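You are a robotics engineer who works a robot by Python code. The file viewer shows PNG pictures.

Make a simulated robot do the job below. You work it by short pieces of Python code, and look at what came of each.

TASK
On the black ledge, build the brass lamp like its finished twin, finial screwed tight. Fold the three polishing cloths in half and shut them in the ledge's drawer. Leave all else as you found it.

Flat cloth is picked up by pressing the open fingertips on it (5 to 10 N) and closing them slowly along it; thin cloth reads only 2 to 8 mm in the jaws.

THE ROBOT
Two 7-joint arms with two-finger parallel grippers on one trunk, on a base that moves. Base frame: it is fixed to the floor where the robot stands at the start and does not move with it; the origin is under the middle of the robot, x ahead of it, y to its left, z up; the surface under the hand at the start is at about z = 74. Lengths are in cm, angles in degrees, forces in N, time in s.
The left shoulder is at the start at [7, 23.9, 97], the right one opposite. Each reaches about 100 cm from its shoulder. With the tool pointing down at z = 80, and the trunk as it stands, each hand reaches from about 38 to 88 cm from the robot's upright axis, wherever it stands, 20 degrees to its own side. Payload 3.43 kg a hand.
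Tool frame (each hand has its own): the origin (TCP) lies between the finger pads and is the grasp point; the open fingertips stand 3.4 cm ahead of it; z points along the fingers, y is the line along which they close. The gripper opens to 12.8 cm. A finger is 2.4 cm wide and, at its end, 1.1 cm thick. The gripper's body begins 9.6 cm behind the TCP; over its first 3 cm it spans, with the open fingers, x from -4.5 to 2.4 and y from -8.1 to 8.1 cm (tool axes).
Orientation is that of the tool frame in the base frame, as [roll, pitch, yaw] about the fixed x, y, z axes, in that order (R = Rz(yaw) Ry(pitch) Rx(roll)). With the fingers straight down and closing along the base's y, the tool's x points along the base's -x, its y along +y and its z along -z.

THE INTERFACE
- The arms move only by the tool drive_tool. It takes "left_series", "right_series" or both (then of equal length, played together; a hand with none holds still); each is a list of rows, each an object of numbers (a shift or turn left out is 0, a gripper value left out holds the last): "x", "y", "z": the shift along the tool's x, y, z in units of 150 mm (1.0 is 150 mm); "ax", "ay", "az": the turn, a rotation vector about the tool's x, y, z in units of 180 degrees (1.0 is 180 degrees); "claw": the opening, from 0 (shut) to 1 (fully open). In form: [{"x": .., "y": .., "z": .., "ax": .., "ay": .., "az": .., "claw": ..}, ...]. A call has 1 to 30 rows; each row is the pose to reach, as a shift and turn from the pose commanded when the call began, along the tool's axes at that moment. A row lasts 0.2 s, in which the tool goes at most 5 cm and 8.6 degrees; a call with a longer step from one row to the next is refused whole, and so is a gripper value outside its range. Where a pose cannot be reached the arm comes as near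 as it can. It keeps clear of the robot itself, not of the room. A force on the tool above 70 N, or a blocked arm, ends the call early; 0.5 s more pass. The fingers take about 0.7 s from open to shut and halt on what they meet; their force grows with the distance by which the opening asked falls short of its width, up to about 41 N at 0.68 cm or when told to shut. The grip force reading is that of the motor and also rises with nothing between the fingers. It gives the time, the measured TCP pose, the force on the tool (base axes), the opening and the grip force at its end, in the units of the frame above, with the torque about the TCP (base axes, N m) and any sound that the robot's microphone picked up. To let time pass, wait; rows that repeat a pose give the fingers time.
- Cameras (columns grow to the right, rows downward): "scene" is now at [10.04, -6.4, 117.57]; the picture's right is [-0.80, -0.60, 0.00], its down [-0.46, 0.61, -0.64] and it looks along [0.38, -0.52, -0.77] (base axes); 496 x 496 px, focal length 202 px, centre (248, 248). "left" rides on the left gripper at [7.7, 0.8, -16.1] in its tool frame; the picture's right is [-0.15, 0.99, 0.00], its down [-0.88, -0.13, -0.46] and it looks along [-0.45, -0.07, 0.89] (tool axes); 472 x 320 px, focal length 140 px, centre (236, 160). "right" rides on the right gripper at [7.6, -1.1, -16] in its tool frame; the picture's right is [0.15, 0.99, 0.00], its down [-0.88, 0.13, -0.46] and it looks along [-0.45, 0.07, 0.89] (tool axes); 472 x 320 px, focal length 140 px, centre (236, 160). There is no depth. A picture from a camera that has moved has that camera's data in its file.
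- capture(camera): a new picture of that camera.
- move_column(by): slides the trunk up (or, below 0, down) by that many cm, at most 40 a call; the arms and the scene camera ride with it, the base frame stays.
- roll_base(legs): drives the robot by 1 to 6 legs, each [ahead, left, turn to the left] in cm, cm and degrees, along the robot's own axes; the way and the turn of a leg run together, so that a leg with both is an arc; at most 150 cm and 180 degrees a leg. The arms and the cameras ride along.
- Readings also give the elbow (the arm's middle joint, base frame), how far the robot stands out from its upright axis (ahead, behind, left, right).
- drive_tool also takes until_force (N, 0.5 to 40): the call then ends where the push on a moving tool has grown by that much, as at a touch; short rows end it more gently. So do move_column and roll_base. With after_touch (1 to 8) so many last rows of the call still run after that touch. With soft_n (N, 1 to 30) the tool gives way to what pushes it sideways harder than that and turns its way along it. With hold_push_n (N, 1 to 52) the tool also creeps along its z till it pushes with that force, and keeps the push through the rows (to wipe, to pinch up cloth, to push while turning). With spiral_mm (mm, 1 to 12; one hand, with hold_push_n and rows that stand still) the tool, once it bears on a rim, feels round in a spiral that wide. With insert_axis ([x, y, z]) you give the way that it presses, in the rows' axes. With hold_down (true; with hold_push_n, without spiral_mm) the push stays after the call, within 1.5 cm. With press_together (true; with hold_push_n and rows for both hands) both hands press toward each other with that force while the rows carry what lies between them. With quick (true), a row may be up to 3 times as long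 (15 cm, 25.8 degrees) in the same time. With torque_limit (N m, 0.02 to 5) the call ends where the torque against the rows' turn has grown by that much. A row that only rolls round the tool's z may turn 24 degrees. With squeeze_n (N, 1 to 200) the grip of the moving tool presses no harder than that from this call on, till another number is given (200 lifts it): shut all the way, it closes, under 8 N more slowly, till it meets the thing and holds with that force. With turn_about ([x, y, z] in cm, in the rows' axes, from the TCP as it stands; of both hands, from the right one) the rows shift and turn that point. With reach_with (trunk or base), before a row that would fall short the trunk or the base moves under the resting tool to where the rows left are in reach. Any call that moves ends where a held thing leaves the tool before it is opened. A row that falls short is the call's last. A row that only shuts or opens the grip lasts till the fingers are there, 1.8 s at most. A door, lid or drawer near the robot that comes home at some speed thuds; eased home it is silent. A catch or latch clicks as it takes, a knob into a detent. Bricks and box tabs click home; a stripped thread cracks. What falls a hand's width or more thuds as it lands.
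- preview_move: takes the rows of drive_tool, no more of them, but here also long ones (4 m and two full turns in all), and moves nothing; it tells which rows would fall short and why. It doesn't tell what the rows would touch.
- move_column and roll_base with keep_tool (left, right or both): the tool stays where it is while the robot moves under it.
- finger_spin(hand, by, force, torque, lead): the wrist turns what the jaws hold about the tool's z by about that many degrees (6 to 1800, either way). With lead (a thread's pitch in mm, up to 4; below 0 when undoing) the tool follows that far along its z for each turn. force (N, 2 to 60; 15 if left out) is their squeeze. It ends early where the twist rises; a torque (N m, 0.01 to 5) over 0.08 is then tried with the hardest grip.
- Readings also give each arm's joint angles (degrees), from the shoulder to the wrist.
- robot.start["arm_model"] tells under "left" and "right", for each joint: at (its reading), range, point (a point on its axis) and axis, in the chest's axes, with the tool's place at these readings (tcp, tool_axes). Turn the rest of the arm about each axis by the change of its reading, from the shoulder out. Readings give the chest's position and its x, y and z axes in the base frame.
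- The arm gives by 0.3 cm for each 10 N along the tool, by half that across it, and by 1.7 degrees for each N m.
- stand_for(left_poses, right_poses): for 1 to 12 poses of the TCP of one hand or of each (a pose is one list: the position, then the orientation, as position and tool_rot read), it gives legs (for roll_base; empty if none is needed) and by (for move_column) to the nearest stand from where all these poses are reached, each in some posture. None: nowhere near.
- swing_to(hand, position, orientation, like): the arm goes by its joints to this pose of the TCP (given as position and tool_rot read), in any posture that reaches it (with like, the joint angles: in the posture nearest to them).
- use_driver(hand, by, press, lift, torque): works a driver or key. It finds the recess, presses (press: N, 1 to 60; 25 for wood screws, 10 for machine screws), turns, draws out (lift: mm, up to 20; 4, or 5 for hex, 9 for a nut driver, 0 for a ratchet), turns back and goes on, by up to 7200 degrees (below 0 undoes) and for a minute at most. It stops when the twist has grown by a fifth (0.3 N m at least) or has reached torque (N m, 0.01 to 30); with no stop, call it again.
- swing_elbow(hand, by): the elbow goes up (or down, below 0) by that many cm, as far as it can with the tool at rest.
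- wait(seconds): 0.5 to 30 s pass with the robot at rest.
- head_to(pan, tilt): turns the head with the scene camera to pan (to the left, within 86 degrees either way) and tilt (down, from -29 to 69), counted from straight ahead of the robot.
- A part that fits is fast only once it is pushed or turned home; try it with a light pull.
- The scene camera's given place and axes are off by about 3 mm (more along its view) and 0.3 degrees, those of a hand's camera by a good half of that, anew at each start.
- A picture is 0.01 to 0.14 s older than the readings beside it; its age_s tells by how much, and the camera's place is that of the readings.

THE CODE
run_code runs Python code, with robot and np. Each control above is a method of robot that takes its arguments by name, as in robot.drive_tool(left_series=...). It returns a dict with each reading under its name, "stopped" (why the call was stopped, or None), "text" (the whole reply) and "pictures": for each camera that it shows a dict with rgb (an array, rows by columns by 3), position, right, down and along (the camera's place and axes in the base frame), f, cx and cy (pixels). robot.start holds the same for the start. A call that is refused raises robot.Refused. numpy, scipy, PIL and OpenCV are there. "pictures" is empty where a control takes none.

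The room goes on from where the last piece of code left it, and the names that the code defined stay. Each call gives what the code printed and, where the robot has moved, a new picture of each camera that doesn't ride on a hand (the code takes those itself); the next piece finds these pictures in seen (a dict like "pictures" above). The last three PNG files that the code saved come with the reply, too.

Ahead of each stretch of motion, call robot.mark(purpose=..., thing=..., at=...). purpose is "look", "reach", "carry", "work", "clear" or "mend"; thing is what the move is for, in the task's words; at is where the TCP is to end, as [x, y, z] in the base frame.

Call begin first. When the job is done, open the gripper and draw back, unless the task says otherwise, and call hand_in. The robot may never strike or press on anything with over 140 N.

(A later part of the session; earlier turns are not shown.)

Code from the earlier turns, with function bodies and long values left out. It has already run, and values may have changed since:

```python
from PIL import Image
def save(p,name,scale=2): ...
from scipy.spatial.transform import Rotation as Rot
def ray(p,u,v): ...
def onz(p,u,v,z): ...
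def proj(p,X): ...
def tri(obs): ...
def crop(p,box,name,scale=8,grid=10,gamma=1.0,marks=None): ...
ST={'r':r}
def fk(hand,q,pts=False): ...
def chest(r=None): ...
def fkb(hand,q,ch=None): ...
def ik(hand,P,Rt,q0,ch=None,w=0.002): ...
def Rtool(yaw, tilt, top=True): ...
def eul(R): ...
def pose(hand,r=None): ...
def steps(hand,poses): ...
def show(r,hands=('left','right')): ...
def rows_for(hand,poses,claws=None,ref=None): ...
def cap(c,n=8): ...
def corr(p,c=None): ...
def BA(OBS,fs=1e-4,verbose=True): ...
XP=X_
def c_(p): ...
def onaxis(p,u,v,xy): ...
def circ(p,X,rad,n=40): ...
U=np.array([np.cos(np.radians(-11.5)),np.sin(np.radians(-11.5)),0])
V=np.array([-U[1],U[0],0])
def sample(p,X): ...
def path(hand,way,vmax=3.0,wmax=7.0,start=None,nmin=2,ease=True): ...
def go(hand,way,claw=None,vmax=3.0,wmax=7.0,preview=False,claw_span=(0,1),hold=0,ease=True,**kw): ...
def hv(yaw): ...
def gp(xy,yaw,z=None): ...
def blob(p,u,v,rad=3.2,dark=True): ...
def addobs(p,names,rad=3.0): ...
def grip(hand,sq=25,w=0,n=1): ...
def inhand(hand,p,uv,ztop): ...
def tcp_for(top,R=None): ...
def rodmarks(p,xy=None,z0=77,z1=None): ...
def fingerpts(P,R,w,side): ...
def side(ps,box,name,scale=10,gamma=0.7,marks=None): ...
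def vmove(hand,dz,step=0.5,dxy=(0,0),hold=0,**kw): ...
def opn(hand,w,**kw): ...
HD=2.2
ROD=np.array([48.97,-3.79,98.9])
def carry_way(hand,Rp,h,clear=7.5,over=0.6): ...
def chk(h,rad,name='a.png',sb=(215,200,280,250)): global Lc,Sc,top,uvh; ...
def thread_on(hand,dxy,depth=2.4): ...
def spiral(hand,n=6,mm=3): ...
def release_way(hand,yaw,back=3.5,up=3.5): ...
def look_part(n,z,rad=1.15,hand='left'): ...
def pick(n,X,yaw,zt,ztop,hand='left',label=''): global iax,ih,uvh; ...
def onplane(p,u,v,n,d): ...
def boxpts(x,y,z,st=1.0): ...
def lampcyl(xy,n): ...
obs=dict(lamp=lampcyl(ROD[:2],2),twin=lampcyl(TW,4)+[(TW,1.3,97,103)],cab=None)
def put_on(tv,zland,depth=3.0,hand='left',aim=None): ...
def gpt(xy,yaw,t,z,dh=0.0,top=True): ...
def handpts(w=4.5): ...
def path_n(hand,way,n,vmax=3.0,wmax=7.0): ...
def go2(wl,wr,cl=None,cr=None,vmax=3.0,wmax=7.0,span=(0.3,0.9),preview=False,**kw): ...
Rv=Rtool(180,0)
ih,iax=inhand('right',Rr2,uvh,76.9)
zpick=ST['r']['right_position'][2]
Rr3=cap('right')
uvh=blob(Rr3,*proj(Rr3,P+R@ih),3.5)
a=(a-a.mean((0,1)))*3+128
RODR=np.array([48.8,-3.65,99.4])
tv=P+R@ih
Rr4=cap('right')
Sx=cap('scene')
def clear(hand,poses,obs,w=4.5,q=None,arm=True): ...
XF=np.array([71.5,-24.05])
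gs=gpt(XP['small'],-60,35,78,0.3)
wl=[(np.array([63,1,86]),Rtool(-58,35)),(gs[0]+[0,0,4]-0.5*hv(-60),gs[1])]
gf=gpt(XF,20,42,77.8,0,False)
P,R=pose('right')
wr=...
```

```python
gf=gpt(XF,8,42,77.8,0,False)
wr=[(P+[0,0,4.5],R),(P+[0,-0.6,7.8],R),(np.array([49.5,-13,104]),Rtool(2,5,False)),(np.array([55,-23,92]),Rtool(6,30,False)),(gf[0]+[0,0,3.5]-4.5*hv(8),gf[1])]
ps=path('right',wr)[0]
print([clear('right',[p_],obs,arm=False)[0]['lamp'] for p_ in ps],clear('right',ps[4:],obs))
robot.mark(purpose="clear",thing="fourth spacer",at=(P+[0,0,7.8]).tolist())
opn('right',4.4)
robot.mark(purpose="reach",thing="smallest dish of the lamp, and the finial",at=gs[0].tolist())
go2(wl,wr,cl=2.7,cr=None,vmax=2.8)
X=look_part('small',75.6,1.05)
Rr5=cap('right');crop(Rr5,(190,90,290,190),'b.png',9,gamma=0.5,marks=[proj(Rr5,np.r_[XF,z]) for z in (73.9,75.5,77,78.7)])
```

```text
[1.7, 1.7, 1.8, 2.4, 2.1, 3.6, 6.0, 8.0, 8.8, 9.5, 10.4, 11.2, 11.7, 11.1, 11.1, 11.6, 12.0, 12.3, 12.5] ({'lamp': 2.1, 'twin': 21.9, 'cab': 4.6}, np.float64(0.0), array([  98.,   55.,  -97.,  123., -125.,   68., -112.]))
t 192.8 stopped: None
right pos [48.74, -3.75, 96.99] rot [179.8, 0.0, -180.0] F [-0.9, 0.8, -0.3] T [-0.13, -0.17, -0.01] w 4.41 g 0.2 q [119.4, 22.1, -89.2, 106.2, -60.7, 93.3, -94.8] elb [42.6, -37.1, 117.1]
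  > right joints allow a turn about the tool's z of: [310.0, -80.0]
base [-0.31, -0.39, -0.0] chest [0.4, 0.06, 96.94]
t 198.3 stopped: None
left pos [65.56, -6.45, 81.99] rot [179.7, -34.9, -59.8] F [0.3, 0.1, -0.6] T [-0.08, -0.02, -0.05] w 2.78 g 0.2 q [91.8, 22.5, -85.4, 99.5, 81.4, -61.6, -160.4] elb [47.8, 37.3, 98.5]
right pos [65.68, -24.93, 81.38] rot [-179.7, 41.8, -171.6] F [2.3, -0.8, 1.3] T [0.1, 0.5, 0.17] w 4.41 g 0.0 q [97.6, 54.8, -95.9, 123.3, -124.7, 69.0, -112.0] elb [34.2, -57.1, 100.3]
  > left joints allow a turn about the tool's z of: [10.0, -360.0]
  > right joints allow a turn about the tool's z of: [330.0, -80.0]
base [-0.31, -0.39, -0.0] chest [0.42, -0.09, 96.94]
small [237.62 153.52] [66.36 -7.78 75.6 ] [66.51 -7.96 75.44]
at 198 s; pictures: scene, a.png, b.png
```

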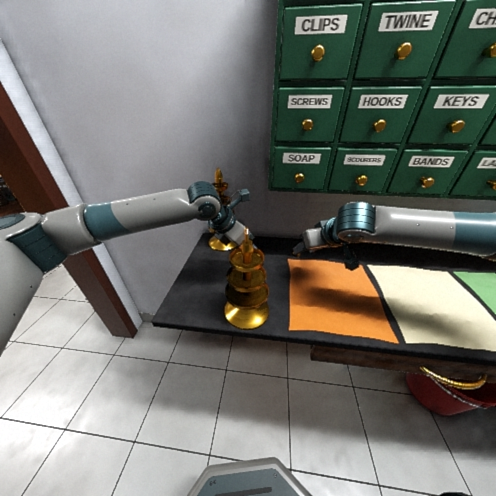

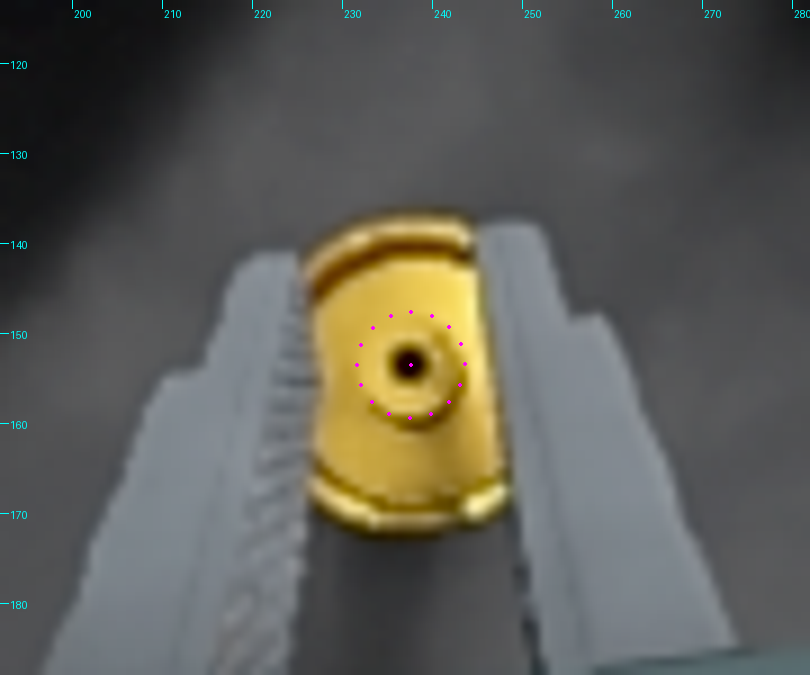

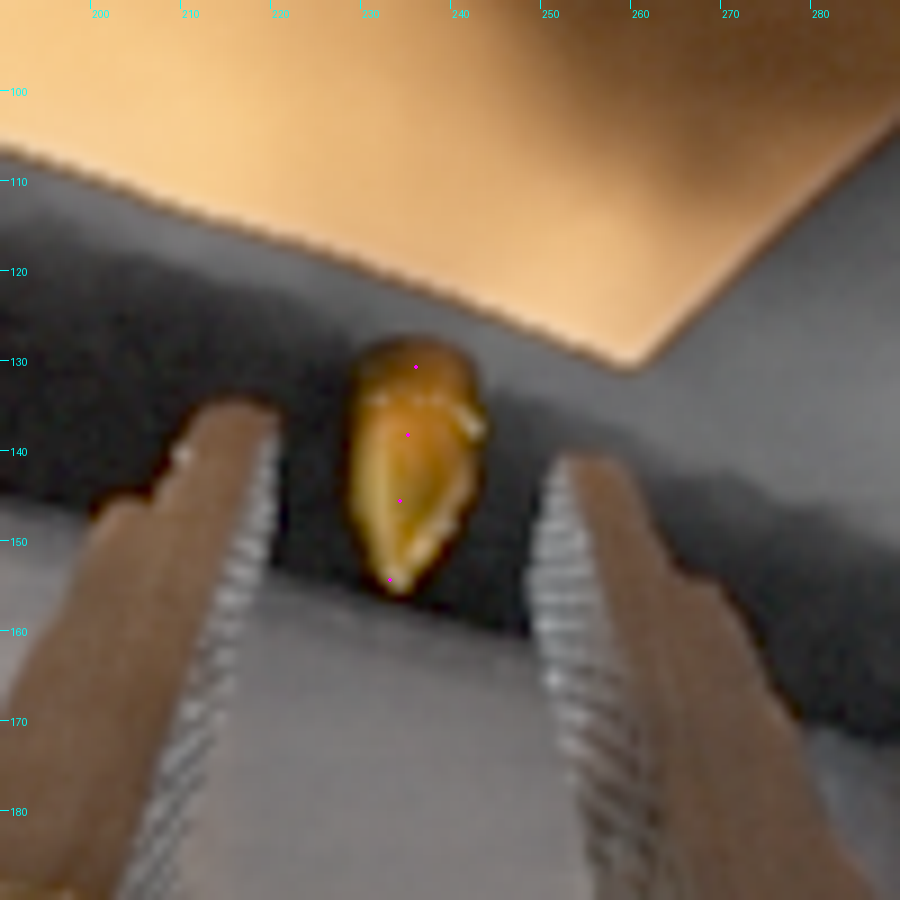

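```python
g=gpt(X,-60,35,77.8,0.3)
r=go('left',[(g[0]+[0,0,2],g[1]),g],vmax=1.2,until_force=4)
if r['left_position'][2]<78.15:
    r=robot.drive_tool(left_series=[{'claw':0.0}]*2);show(r,('left',))
    p=cap('left');uvh=blob(p,*proj(c_(p),np.r_[X[:2],75.55]),3.5);ih,iax=inhand('left',p,uvh,75.55);print(uvh,ih,iax)
    zpick=r['left_position'][2]
    Rq=Rtool(-55,35)
    robot.mark(purpose="carry",thing="smallest dish onto the lamp's rod",at=(np.r_[48.89,-3.75,97.7]-Rq@ih).tolist())
    P,R=pose('left');zt=ROD[2]+HD
    way=[(P+[0,0.1,1.5],R),(P+[-1.5,3,11],R),(np.array([57.5,-1.5,zt])-Rq@ih,Rq),(np.array([52,-3,zt+1.6])-Rq@ih,Rq),(np.r_[48.89,-3.75,zt+0.6]-Rq@ih,Rq)]
    print(clear('left',path('left',way,2.2)[0][:-3],obs,w=2.0))
    go('left',way,vmax=2.2)
    tv=chk(HD,3.05)
```

```text
t 200.7 stopped: None
left pos [65.72, -6.69, 77.87] rot [-179.8, -35.1, -60.0] F [-0.3, 0.2, 1.3] T [0.02, 0.0, 0.04] w 2.78 g 0.0 q [88.4, 22.3, -87.0, 99.6, 77.0, -59.1, -159.7] elb [47.9, 37.2, 95.99]
  > left joints allow a turn about the tool's z of: [10.0, -360.0]
base [-0.31, -0.39, -0.0] chest [0.4, -0.09, 96.94]
t 201.4 stopped: None
left pos [65.74, -6.69, 77.83] rot [-179.8, -35.1, -60.1] F [-2.2, -0.1, 2.2] T [-0.04, -0.03, 0.01] w 1.88 g 41.1 q [88.3, 22.3, -87.0, 99.5, 77.1, -59.1, -160.0] elb [47.9, 37.2, 95.99]
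  > left joints allow a turn about the tool's z of: [10.0, -360.0]
base [-0.31, -0.39, -0.0] chest [0.38, -0.1, 96.94]
(np.float64(235.9448554471247), np.float64(150.34144070755264)) [-0.24 -0.01  2.62] [ 0.58 -0.   -0.82]
({'lamp': 1.8, 'twin': 8.5, 'cab': 6.0}, np.float64(0.0), array([ 114.,   28.,  -74.,  112.,  100.,  -77., -144.]))
t 205.9 stopped: None
left pos [48.16, -2.7, 103.98] rot [-179.7, -35.0, -55.2] F [-0.3, -0.3, -1.1] T [0.04, 0.01, 0.06] w 1.88 g 40.6 q [115.7, 27.7, -73.7, 119.3, 100.1, -76.1, -136.1] elb [42.1, 41.1, 114.9]
  > left joints allow a turn about the tool's z of: [30.0, -360.0]
base [-0.31, -0.39, -0.0] chest [0.37, -0.08, 96.97]
top by tool [ 48.93  -3.76 101.7 ] by picture [ 48.96  -3.84 101.7 ] px [235.84 149.53] axis [-0. -0.  1.]
at 206 s; pictures: scene, a.png
```

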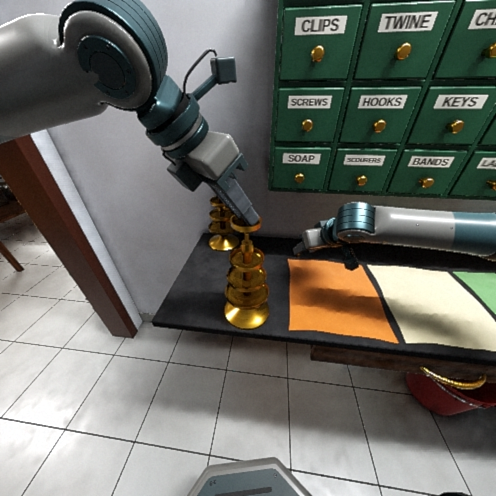

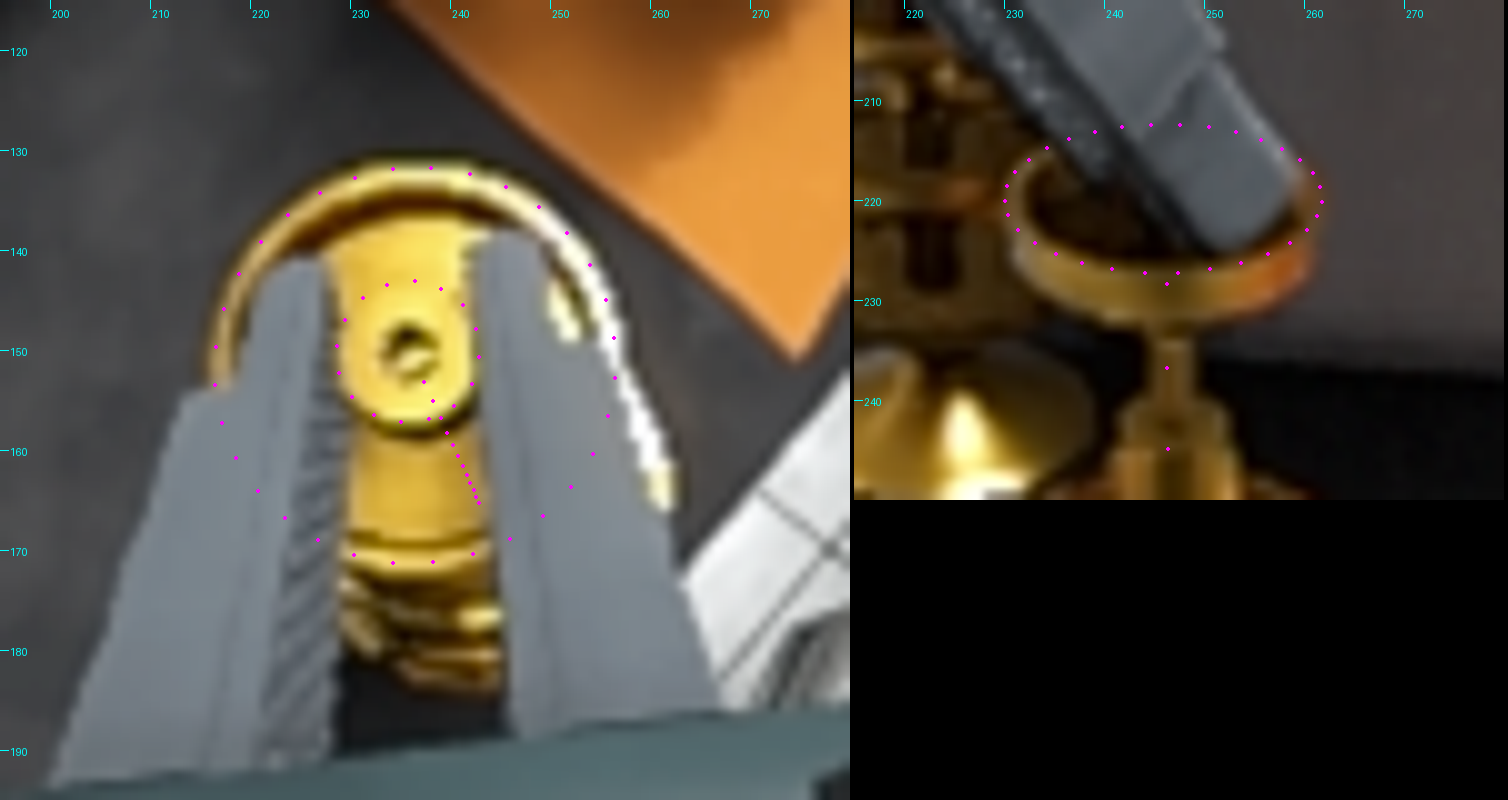

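```python
put_on(np.array([48.93,-3.76]),zpick+6.6+15.55,aim=np.array([48.9,-3.76]))
tv=chk(HD,3.05,sb=(215,205,280,275))
```

```text
t 208.4 stopped: None
left pos [48.15, -2.72, 100.91] rot [-179.8, -34.9, -55.2] F [-0.8, 0.0, -0.9] T [0.03, -0.13, 0.05] w 1.88 g 40.7 q [113.1, 28.1, -75.0, 122.5, 96.5, -74.7, -134.0] elb [42.8, 41.3, 113.2]
  > left joints allow a turn about the tool's z of: [30.0, -310.0]
base [-0.31, -0.39, -0.0] chest [0.38, -0.08, 96.96]
t 209.8 stopped: stopped in row 3 (left hand): the force on the tool changed by as much as was asked; the commanded pose now lies on the row's line, as far along as the tool got
left pos [48.11, -2.67, 100.05] rot [-179.8, -35.0, -55.3] F [0.9, -0.4, 0.4] T [-0.04, 0.1, -0.05] w 1.88 g 41.1 q [112.3, 28.3, -75.3, 123.5, 95.4, -74.3, -133.5] elb [43.0, 41.5, 112.6]
  > left joints allow a turn about the tool's z of: [30.0, -310.0]
  > stopped in row 3 (left hand): the force on the tool changed by as much as was asked; the commanded pose now lies on the row's line, as far along as the tool got
base [-0.31, -0.39, -0.0] chest [0.37, -0.09, 96.95]
landed 100.05 expected 99.97999999999999
top by tool [48.87 -3.74 97.77] by picture [48.68 -3.64 97.77] px [236.68 151.27] axis [ 0. -0.  1.]
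at 210 s; pictures: scene, a.png
```

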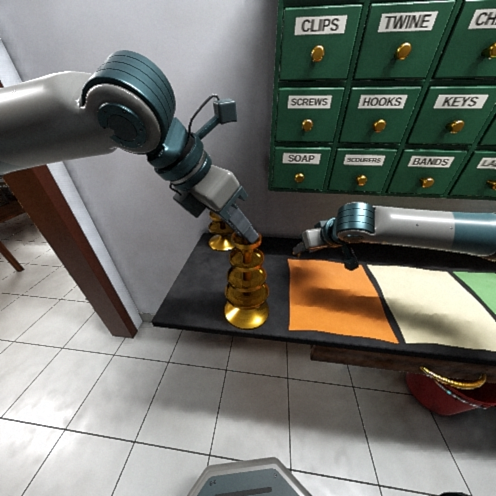

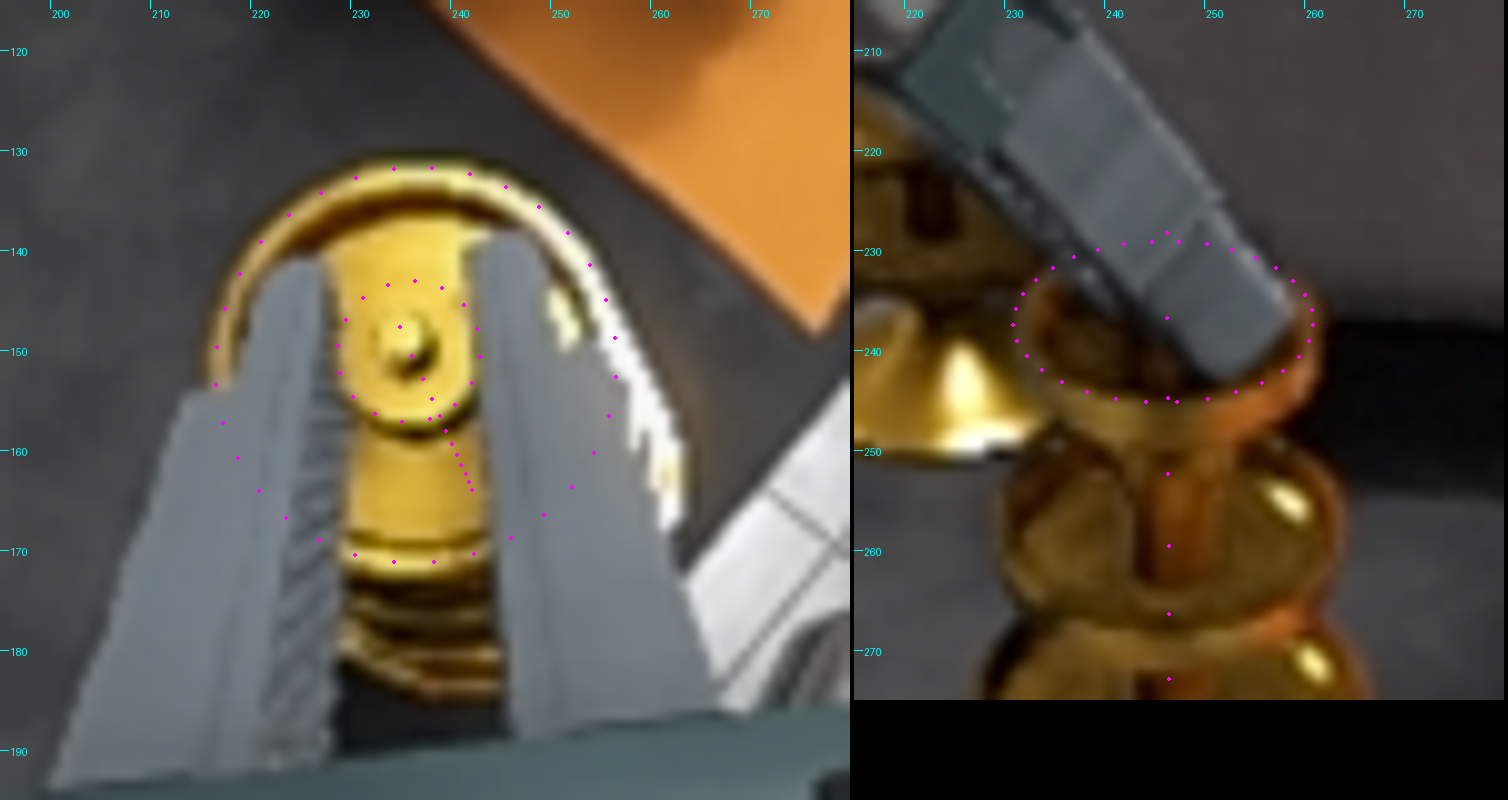

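```python
RT=np.array([48.83,-3.68])
obs['lamp']=[(RT,6.1,73.9,74.3),(RT,5,74.3,75.1),(RT,4,75.1,77.5),(RT,0.5,77,99.4)]+[(RT,rad,80.5+5.2*i,81.9+5.2*i) for i,rad in enumerate([5.5,4.6,3.8,3.1])]+[(RT,1.3,77,98.3)]
for yaw in (-65,-75,-85):
    for t in (55,65):
        d0=3.4*np.cos(np.radians(t))+1.2*np.sin(np.radians(t))
        print(yaw,t,clear('left',[gpt(RT,yaw,t,75+d0+0.5)],obs,w=10.6,q=[85,30,-85,130,60,-60,-140]))
XF=np.array([71.5,-23.97])
gf=gpt(XF,8,42,77.5,0,False)
hl=gpt(RT,-70,60,75+2.74+1.0)
P,R=pose('left')
wl=[(P-R[:,2]*5,R),(np.array([44.5,9,99]),Rtool(-62,45)),(hl[0]-10*hv(-70)+[0,0,7],hl[1]),(hl[0]-6*hv(-70)+[0,0,1],hl[1])]
wr=[(gf[0]+[0,0,1.5]-2*hv(8),gf[1]),gf]
print(clear('left',path('left',wl)[0][3:],obs,w=10.6),clear('right',path('right',wr)[0],obs))
go2(wl+[hl],wr,preview=True)
```

```text
-65 55 ({'lamp': 0.5, 'twin': 21.7, 'cab': 26.5}, np.float64(0.0), array([  75.,   40.,  -82.,  139.,   47.,  -52., -138.]))
-65 65 ({'lamp': 0.5, 'twin': 21.8, 'cab': 26.8}, np.float64(0.0), array([  65.,   44.,  -78.,  140.,   36.,  -44., -139.]))
-75 55 ({'lamp': 0.5, 'twin': 21.4, 'cab': 25.7}, np.float64(0.0), array([  79.,   43.,  -86.,  133.,   62.,  -41., -156.]))
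-75 65 ({'lamp': 0.5, 'twin': 21.4, 'cab': 26.3}, np.float64(0.0), array([  73.,   47.,  -86.,  134.,   53.,  -29., -156.]))
-85 55 ({'lamp': 0.5, 'twin': 20.8, 'cab': 24.4}, np.float64(0.0), array([ 115.,   33., -132.,  127.,   59.,   -1., -147.]))
-85 65 ({'lamp': 0.5, 'twin': 20.7, 'cab': 25.5}, np.float64(0.0), array([ 103.,   41., -123.,  127.,   51.,    0., -148.]))
({'lamp': 2.2, 'twin': 23.5, 'cab': 22.1}, np.float64(0.34), array([  68.,   53.,  -75.,  142.,   59.,  -42., -156.])) ({'lamp': 12.6, 'twin': 18.7, 'cab': 4.3}, np.float64(0.0), array([  93.,   51.,  -97.,  114., -128.,   64., -113.]))
17 left hand would fall short: row 10, 11, 12 (row 10: joint 4 at its end (1 is at the shoulder); short by 1.1 cm and 1.0 degrees; another posture of the arm reaches the last pose; with reach_with the robot looks for a place from which the rows are in reach)
at 210 s; pictures: scene
```

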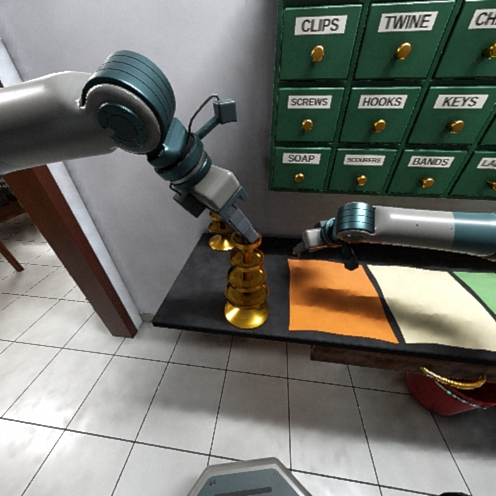

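```python
YH=-75
hl=gpt(RT,YH,60,75+2.74+1.0)
wl=[(P-R[:,2]*5,R),(np.array([46.5,6.5,99]),Rtool(-66,45)),(hl[0]-8.5*hv(YH)+[0,0,7],hl[1]),(hl[0]-5*hv(YH)+[0,0,0.7],hl[1]),hl]
ps,t,T=path('left',wl)
print([clear('left',[p_],obs,w=2.7+7.9*np.clip((f-0.3)/0.4,0,1),arm=False)[0]['lamp'] for p_,f in zip(ps,t/T[-1])],clear('left',ps,obs))
go2(wl,wr,preview=True)
```

```text
[0.1, 1.5, 2.9, 3.1, 3.3, 3.8, 4.2, 3.7, 4.0, 3.9, 4.0, 2.5, 2.0, 1.6, 0.8, 0.4] ({'lamp': 0.0, 'twin': 24.4, 'cab': 18.6}, np.float64(0.0), array([  68.,   44.,  -76.,  134.,   62.,  -42., -162.]))
16 every row is in reach
at 210 s; pictures: scene
```

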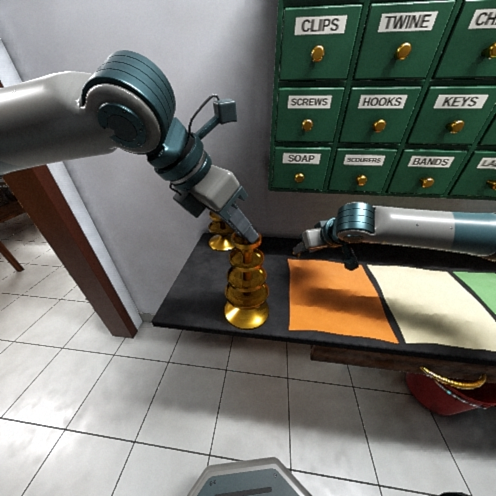

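```python
hl=gpt(RT,YH,60,75+2.74+0.6,0.6)
wl[-1]=hl
robot.mark(purpose="clear",thing="smallest dish",at=wl[0][0].tolist())
opn('left',2.7)
robot.mark(purpose="reach",thing="finial, and the lamp's foot to steady it",at=gf[0].tolist())
go2(wl,wr,cl=10.7,cr=None,vmax=2.4,span=(0.3,0.7))
Rr6=cap('right');Lx=cap('left');Sx=cap('scene')
crop(Rr6,(195,110,285,190),'a.png',9,gamma=0.5,marks=[proj(Rr6,np.r_[XF,z]) for z in (73.9,75.5,77,78.7)])
crop(Sx,(170,160,320,340),'b.png',6,gamma=0.7);save(Lx,'c.png',2.5)
```

```text
t 210.4 stopped: None
left pos [48.12, -2.72, 100.06] rot [-179.8, -34.9, -55.2] F [0.4, 0.1, 0.0] T [-0.06, 0.09, -0.03] w 2.67 g 0.1 q [112.3, 28.2, -75.3, 123.4, 95.4, -74.4, -133.4] elb [43.0, 41.4, 112.7]
  > left joints allow a turn about the tool's z of: [30.0, -310.0]
base [-0.31, -0.39, -0.0] chest [0.37, -0.08, 96.96]
t 215.4 stopped: None
left pos [48.04, -0.76, 78.34] rot [-179.7, -60.1, -75.3] F [-0.2, 1.0, 1.4] T [0.12, 0.04, -0.01] w 10.67 g 0.0 q [66.9, 45.1, -75.2, 134.9, 61.6, -41.2, -162.7] elb [37.2, 52.1, 85.2]
right pos [70.15, -24.22, 77.52] rot [-179.6, 41.8, -171.5] F [1.4, 0.2, 0.4] T [-0.03, 0.28, 0.05] w 4.41 g 0.1 q [92.9, 50.8, -96.9, 114.9, -128.4, 64.2, -113.7] elb [36.6, -55.1, 98.3]
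  > left joints allow a turn about the tool's z of: [130.0, -360.0]
  > right joints allow a turn about the tool's z of: [340.0, -90.0]
base [-0.31, -0.39, -0.0] chest [0.37, -0.03, 97.15]
at 215 s; pictures: scene, a.png, b.png, c.png
```

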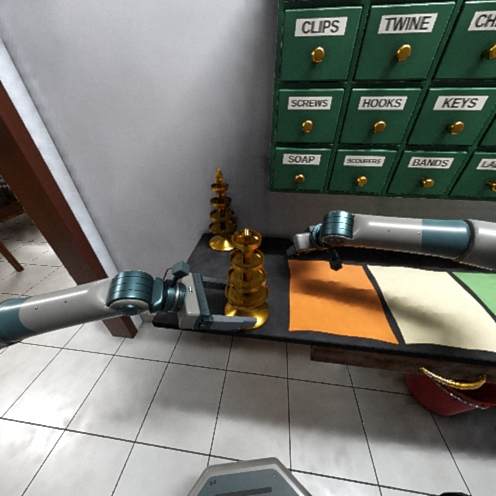

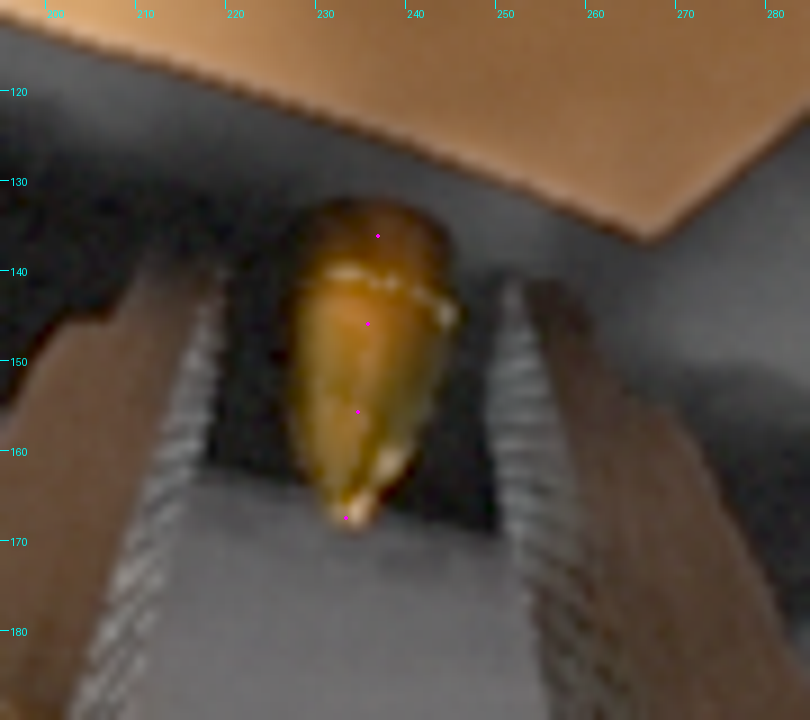

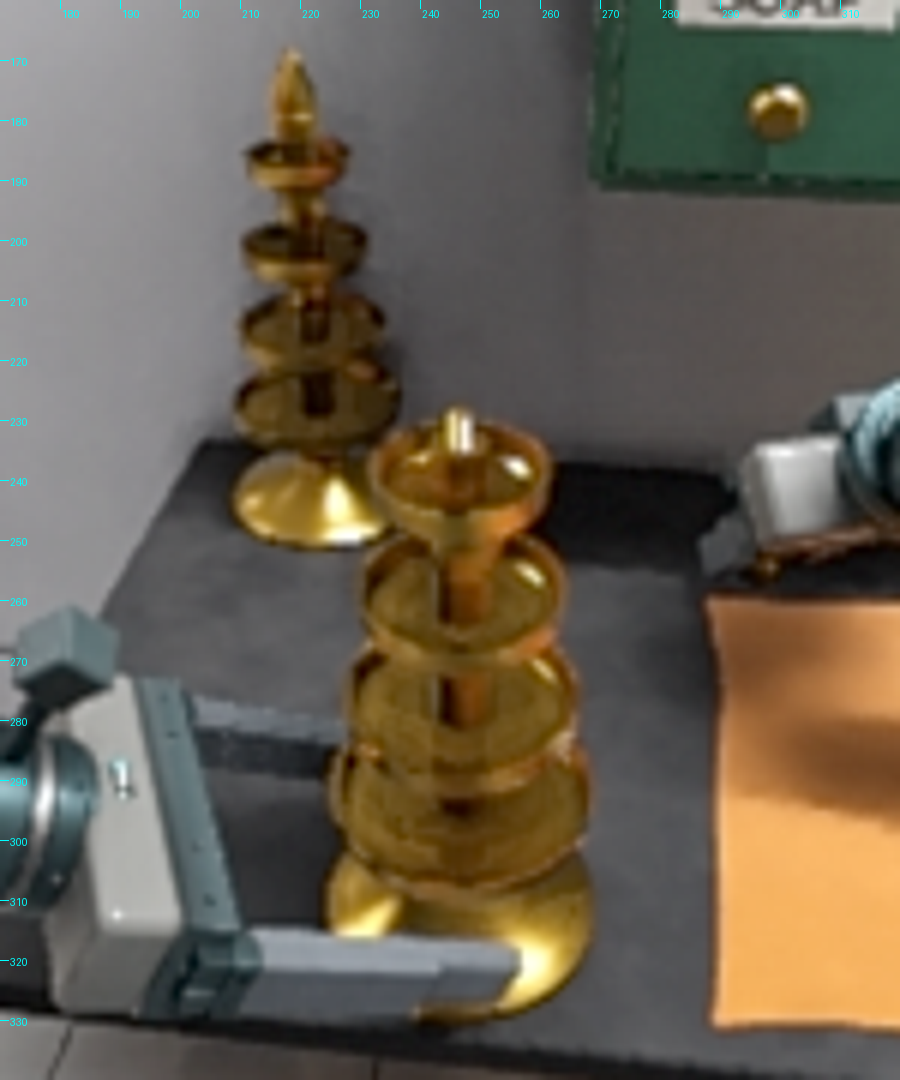

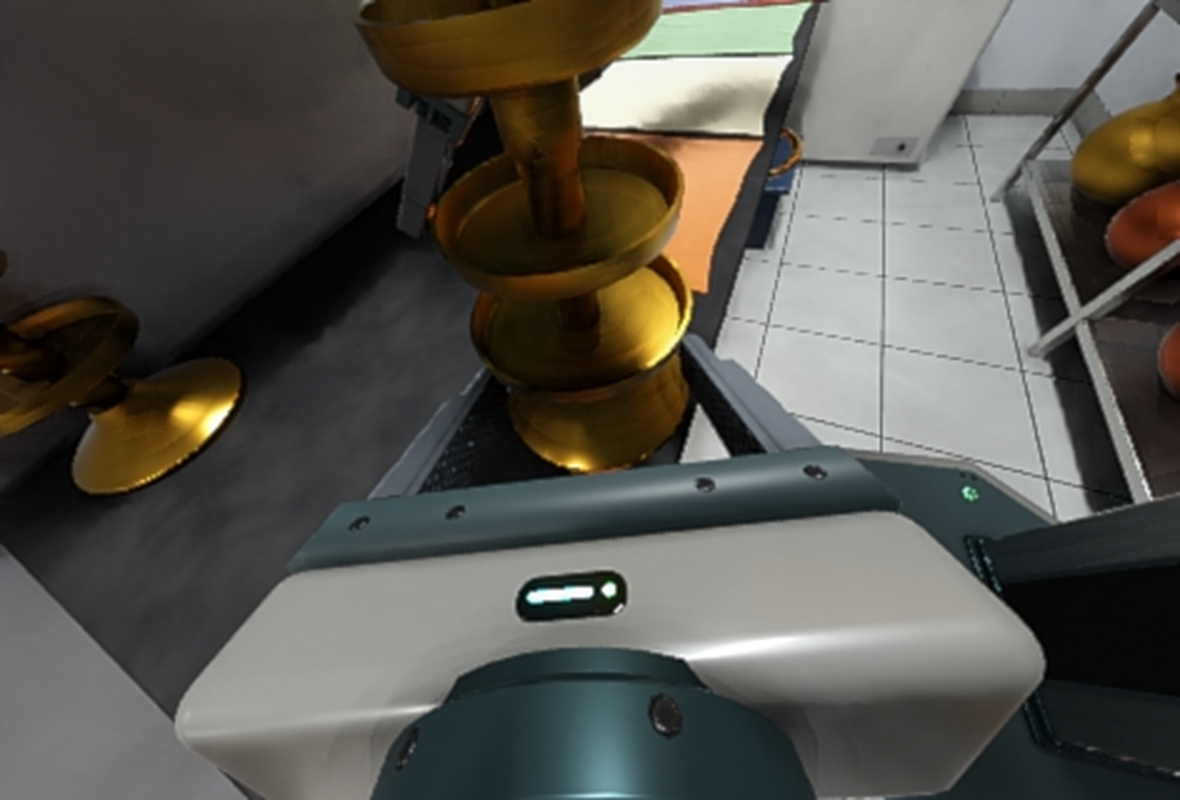

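```python
r=robot.drive_tool(right_series=[{'claw':0.0}]*2);show(r,('right',))
P,R=pose('right');fb=R.T@(np.r_[XF,73.9]-P);print(fb)
XS=np.array([59.3,-12.3])
Rs=Rot.from_euler('z',27,degrees=True).as_matrix()@R
robot.mark(purpose="carry",thing="finial out from under the cabinet, to take it upright",at=(np.r_[XS,73.9]-Rs@fb).tolist())
Rm=Rot.from_euler('z',15,degrees=True).as_matrix()@R
way=[(P+[-0.4,0,1.5],R),(np.array([65,-18.5,76.6])-Rm@fb,Rm),(np.r_[XS+[0.4,-0.4],75.8]-Rs@fb,Rs),(np.r_[XS,74.6]-Rs@fb,Rs)]
print(clear('right',path('right',way,1.8)[0],obs,w=2.4))
go('right',way,vmax=1.8,wmax=5)
p=cap('right');crop(p,(195,110,285,190),'a.png',9,gamma=0.6)
```

```text
t 216.1 stopped: None
right pos [70.14, -24.24, 77.51] rot [-179.8, 41.8, -171.6] F [1.7, 0.6, 1.5] T [0.02, 0.41, 0.06] w 2.61 g 41.1 q [92.9, 50.9, -96.8, 114.9, -128.3, 64.0, -113.7] elb [36.5, -55.1, 98.3]
  > right joints allow a turn about the tool's z of: [340.0, -90.0]
base [-0.31, -0.39, -0.0] chest [0.37, -0.02, 97.15]
[1.37 0.08 3.61]
({'lamp': 2.1, 'twin': 18.9, 'cab': 3.6}, np.float64(0.0), array([  93.,   51.,  -97.,  131., -125.,   58., -123.]))
t 219.4 stopped: None
right pos [58.2, -13.07, 78.18] rot [-179.7, 42.0, -144.7] F [2.9, -1.5, -0.2] T [0.16, 0.53, 0.5] w 2.61 g 41.3 q [93.8, 50.3, -96.5, 132.1, -125.4, 59.3, -122.4] elb [36.8, -54.8, 98.5]
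  > right joints allow a turn about the tool's z of: [340.0, -90.0]
base [-0.31, -0.39, -0.0] chest [0.36, -0.02, 96.81]
at 219 s; pictures: scene, a.png
```

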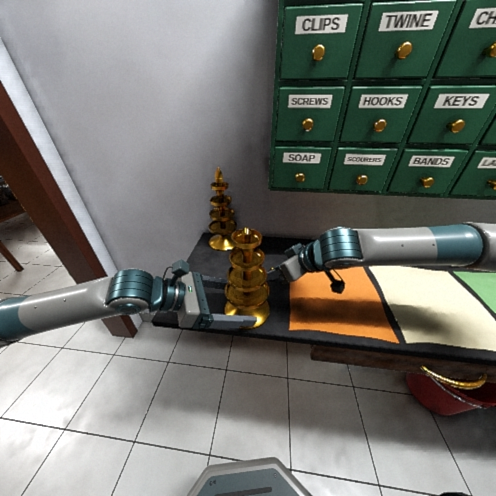

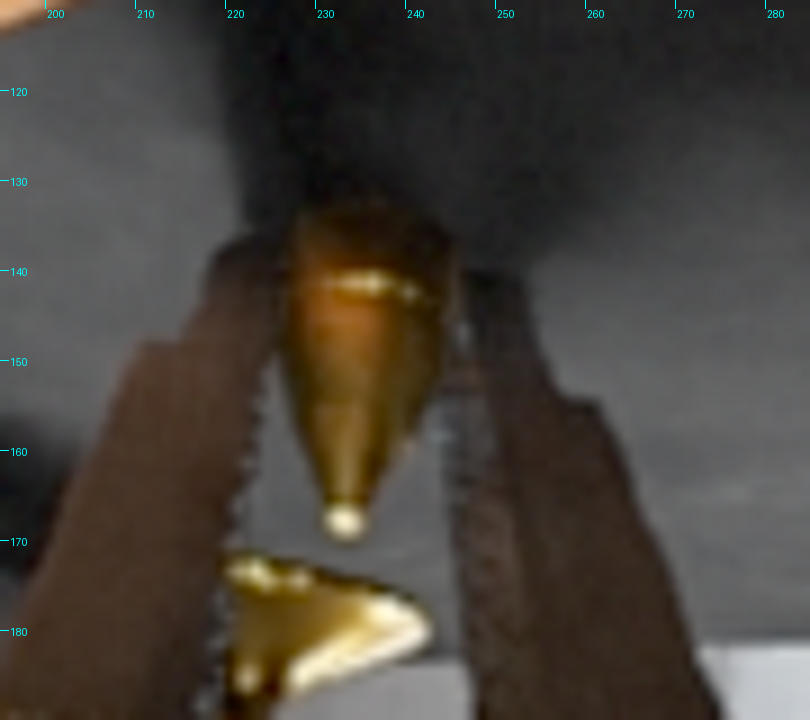

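```python
r=vmove('right',-1.0,0.25,until_force=4)
P,R=pose('right');XS2=(P+R@fb);print(XS2)
opn('right',4.6)
Rv2=Rtool(8,0,False)
robot.mark(purpose="reach",thing="finial, upright for screwing",at=[XS2[0],XS2[1],77.6])
way=[(gpt(XS2,24,24,78.3,0.3,False)[0],Rtool(24,24,False)),(np.r_[XS2[:2],78.3],Rv2)]
print(clear('right',path('right',way,1.8)[0],obs,w=4.6))
go('right',way,vmax=1.5,wmax=7)
Rr7=cap('right');crop(Rr7,(205,120,270,180),'a.png',14,gamma=0.6,marks=[proj(Rr7,np.r_[XS2[:2],z]) for z in (73.9,75.5,77,78.7)]+[proj(Rr7,np.r_[XS2[:2],75.3]+1.3*hv(a)) for a in range(0,360,20)])
```

```text
t 220.9 stopped: stopped in row 4 (right hand): the force on the tool changed by as much as was asked; the commanded pose now lies on the row's line, as far along as the tool got
right pos [58.19, -13.09, 77.49] rot [-179.7, 42.0, -144.8] F [0.5, 0.2, 1.3] T [-0.03, 0.09, 0.0] w 2.61 g 41.0 q [92.9, 50.3, -96.6, 132.1, -126.6, 59.1, -122.2] elb [36.8, -54.8, 98.0]
  > right joints allow a turn about the tool's z of: [340.0, -90.0]
  > stopped in row 4 (right hand): the force on the tool changed by as much as was asked; the commanded pose now lies on the row's line, as far along as the tool got
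base [-0.31, -0.39, -0.0] chest [0.36, -0.01, 96.8]
[ 59.3  -12.23  73.88]
t 221.6 stopped: None
right pos [58.27, -13.11, 77.48] rot [-179.8, 42.0, -144.8] F [-0.4, -0.1, 1.0] T [-0.06, 0.05, -0.02] w 4.61 g 0.0 q [92.9, 50.3, -96.6, 131.9, -126.4, 59.0, -122.3] elb [36.9, -54.8, 98.0]
  > right joints allow a turn about the tool's z of: [340.0, -90.0]
base [-0.31, -0.39, -0.0] chest [0.36, -0.02, 96.81]
({'lamp': 0.6, 'twin': 16.4, 'cab': 1.7}, np.float64(0.0), array([ 101.,   31.,  -97.,  102.,  -81.,   86., -118.]))
t 224.0 stopped: None
right pos [59.24, -12.19, 78.28] rot [179.9, -0.2, -171.8] F [-3.5, 1.7, -1.4] T [-0.33, -0.67, -0.12] w 4.61 g 0.1 q [100.5, 30.7, -96.6, 102.5, -81.5, 86.9, -117.1] elb [44.9, -43.0, 103.5]
  > right joints allow a turn about the tool's z of: [310.0, -50.0]
base [-0.31, -0.39, -0.0] chest [0.41, 0.03, 96.81]
at 224 s; pictures: scene, a.png
```

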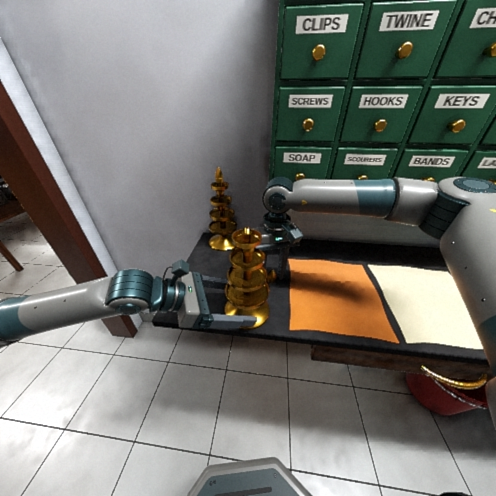

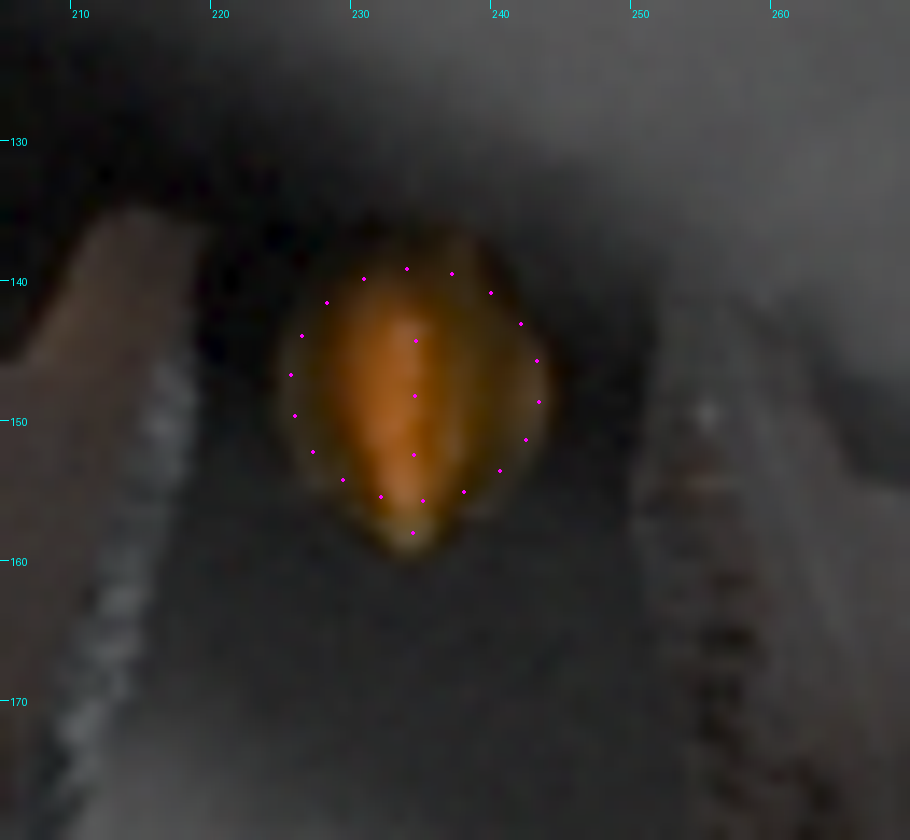

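```python
go('right',[(np.array([59.28,-12.26,77.6]),Rv2)],vmax=0.6)
r=robot.drive_tool(right_series=[{'claw':0.0}]*2);show(r,('right',))
zpick=r['right_position'][2]
Rr8=cap('right')
P,R=pose('right')
robot.mark(purpose="carry",thing="finial onto the rod's thread",at=[RT[0],RT[1],zpick+25.3])
Rv3=Rtool(0,0,False)
way=[(P+[0,-0.1,1.5],Rv2),(P+[-1,-0.6,12],Rv2),(np.array([56,-10.5,101]),Rv2),(np.array([51,-5.3,104.8]),Rv3),(np.array([48.8,-3.75,zpick+25.5+0.7]),Rv3)]
print(clear('right',path('right',way,2.2)[0][:-3],obs,w=2.6))
go('right',way,vmax=2.2)
Rr9=cap('right');Sx=cap('scene')
def finmarks(p):
    P,R=pose('right',p['r']);return [proj(p,P+R@[0,0.07,z]) for z in (3.7,2.1,0.6,-1.1)]+[proj(p,P+R@[1.3*np.cos(a),0.07+1.3*np.sin(a),2.3]) for a in np.radians(range(0,360,20))]
side([Rr8,Rr9,Sx],[(215,125,255,175),(215,125,255,175),(230,200,265,250)],'a.png',14,gamma=0.6,marks=[finmarks(Rr8),finmarks(Rr9)+circ(Rr9,np.r_[RT,99.4],0.4,10),[]])
```

```text
t 225.2 stopped: None
right pos [59.29, -12.28, 77.67] rot [-179.9, 0.2, -172.4] F [-2.8, 1.5, -1.6] T [-0.3, -0.54, -0.11] w 4.61 g 0.2 q [100.9, 30.7, -98.0, 102.8, -81.8, 85.5, -116.5] elb [44.9, -43.0, 103.6]
  > right joints allow a turn about the tool's z of: [310.0, -50.0]
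base [-0.31, -0.39, -0.0] chest [0.4, 0.03, 96.76]
t 225.9 stopped: None
right pos [59.28, -12.29, 77.65] rot [-179.9, 0.2, -172.4] F [-1.9, 1.0, -1.7] T [-0.33, -0.43, -0.12] w 2.55 g 40.2 q [100.9, 30.7, -98.0, 102.8, -81.8, 85.6, -116.4] elb [44.9, -43.0, 103.6]
  > right joints allow a turn about the tool's z of: [310.0, -50.0]
base [-0.31, -0.39, -0.0] chest [0.4, 0.02, 96.76]
({'lamp': 2.3, 'twin': 16.5, 'cab': 0.2}, np.float64(0.0), array([ 123.,   23.,  -88.,   93.,  -58.,  102., -107.]))
t 230.2 stopped: None
right pos [48.79, -3.72, 103.83] rot [179.8, -0.2, -179.6] F [-2.9, 1.1, -2.8] T [-0.22, -0.59, -0.16] w 2.55 g 40.9 q [124.5, 20.7, -86.9, 98.4, -55.4, 99.2, -98.8] elb [40.9, -36.0, 120.3]
  > right joints allow a turn about the tool's z of: [310.0, -80.0]
base [-0.31, -0.39, -0.0] chest [0.38, 0.06, 96.77]
at 230 s; pictures: scene, a.png
```

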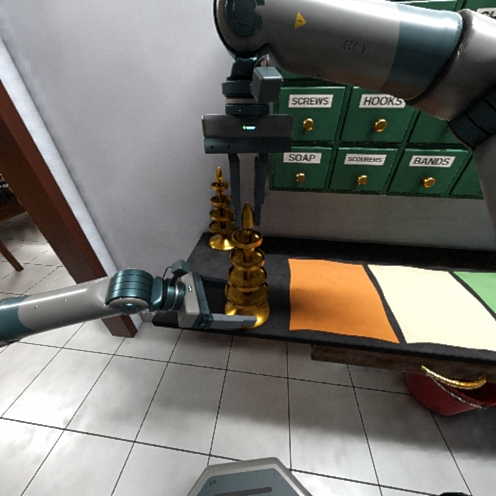

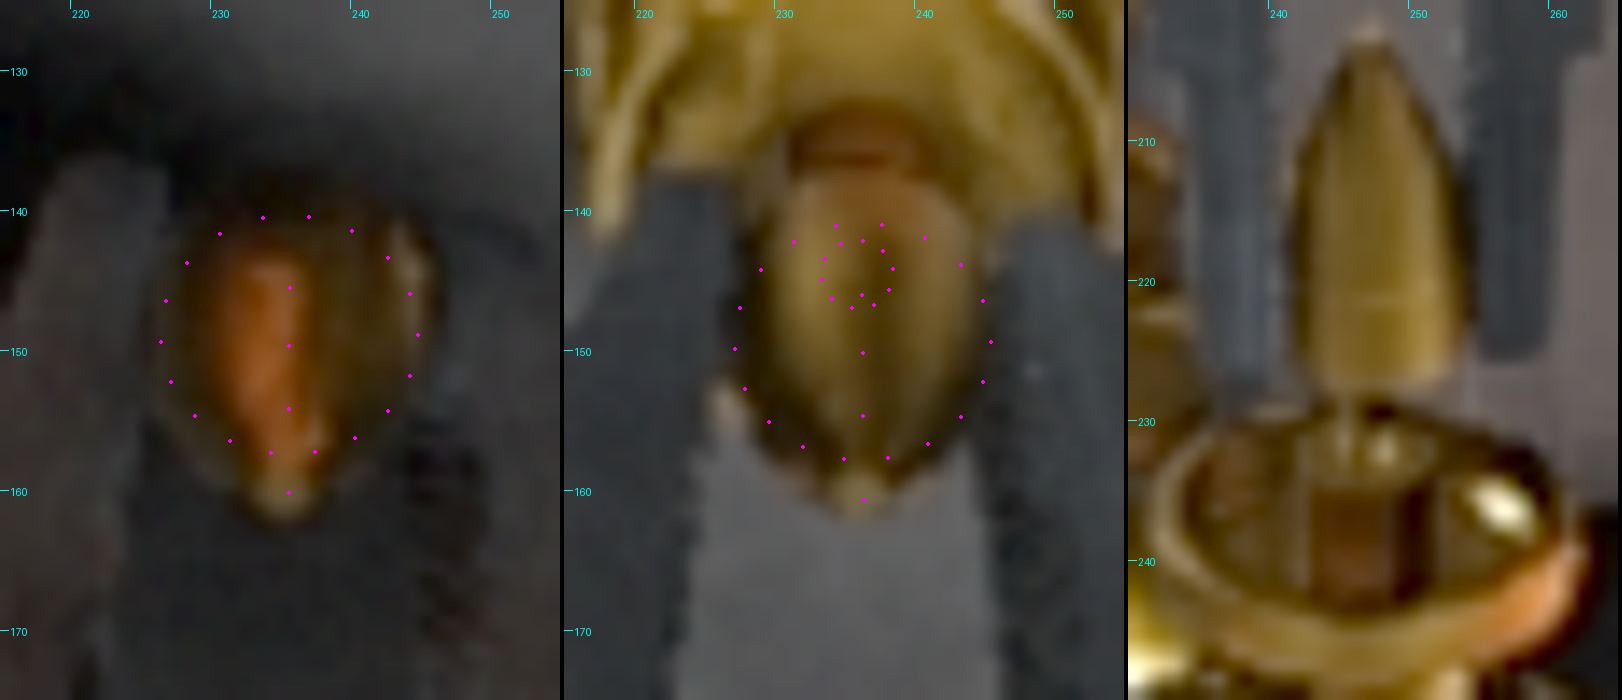

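```python
robot.mark(purpose="work",thing="hold the lamp's foot while the finial is screwed on",at=(pose('left')[0]-[0,0,0.7]).tolist())
r=vmove('left',-1.5,0.25,until_force=3.5)
Sx=cap('scene');Lx=cap('left');side([Sx,Lx],[(200,200,290,340),(180,90,300,200)],'a.png',6)
```

```text
t 231.8 stopped: stopped in row 6 (left hand): the force on the tool changed by as much as was asked; the commanded pose now lies on the row's line, as far along as the tool got
left pos [48.03, -0.67, 77.6] rot [179.9, -60.3, -74.9] F [-0.3, 0.1, 1.6] T [-0.03, 0.11, -0.1] w 10.7 g 0.2 q [66.6, 45.2, -75.5, 134.7, 61.4, -40.7, -163.0] elb [37.1, 52.1, 84.7]
  > left joints allow a turn about the tool's z of: [130.0, -360.0]
  > stopped in row 6 (left hand): the force on the tool changed by as much as was asked; the commanded pose now lies on the row's line, as far along as the tool got
base [-0.31, -0.39, -0.0] chest [0.37, 0.06, 96.76]
at 232 s; pictures: scene, a.png
```

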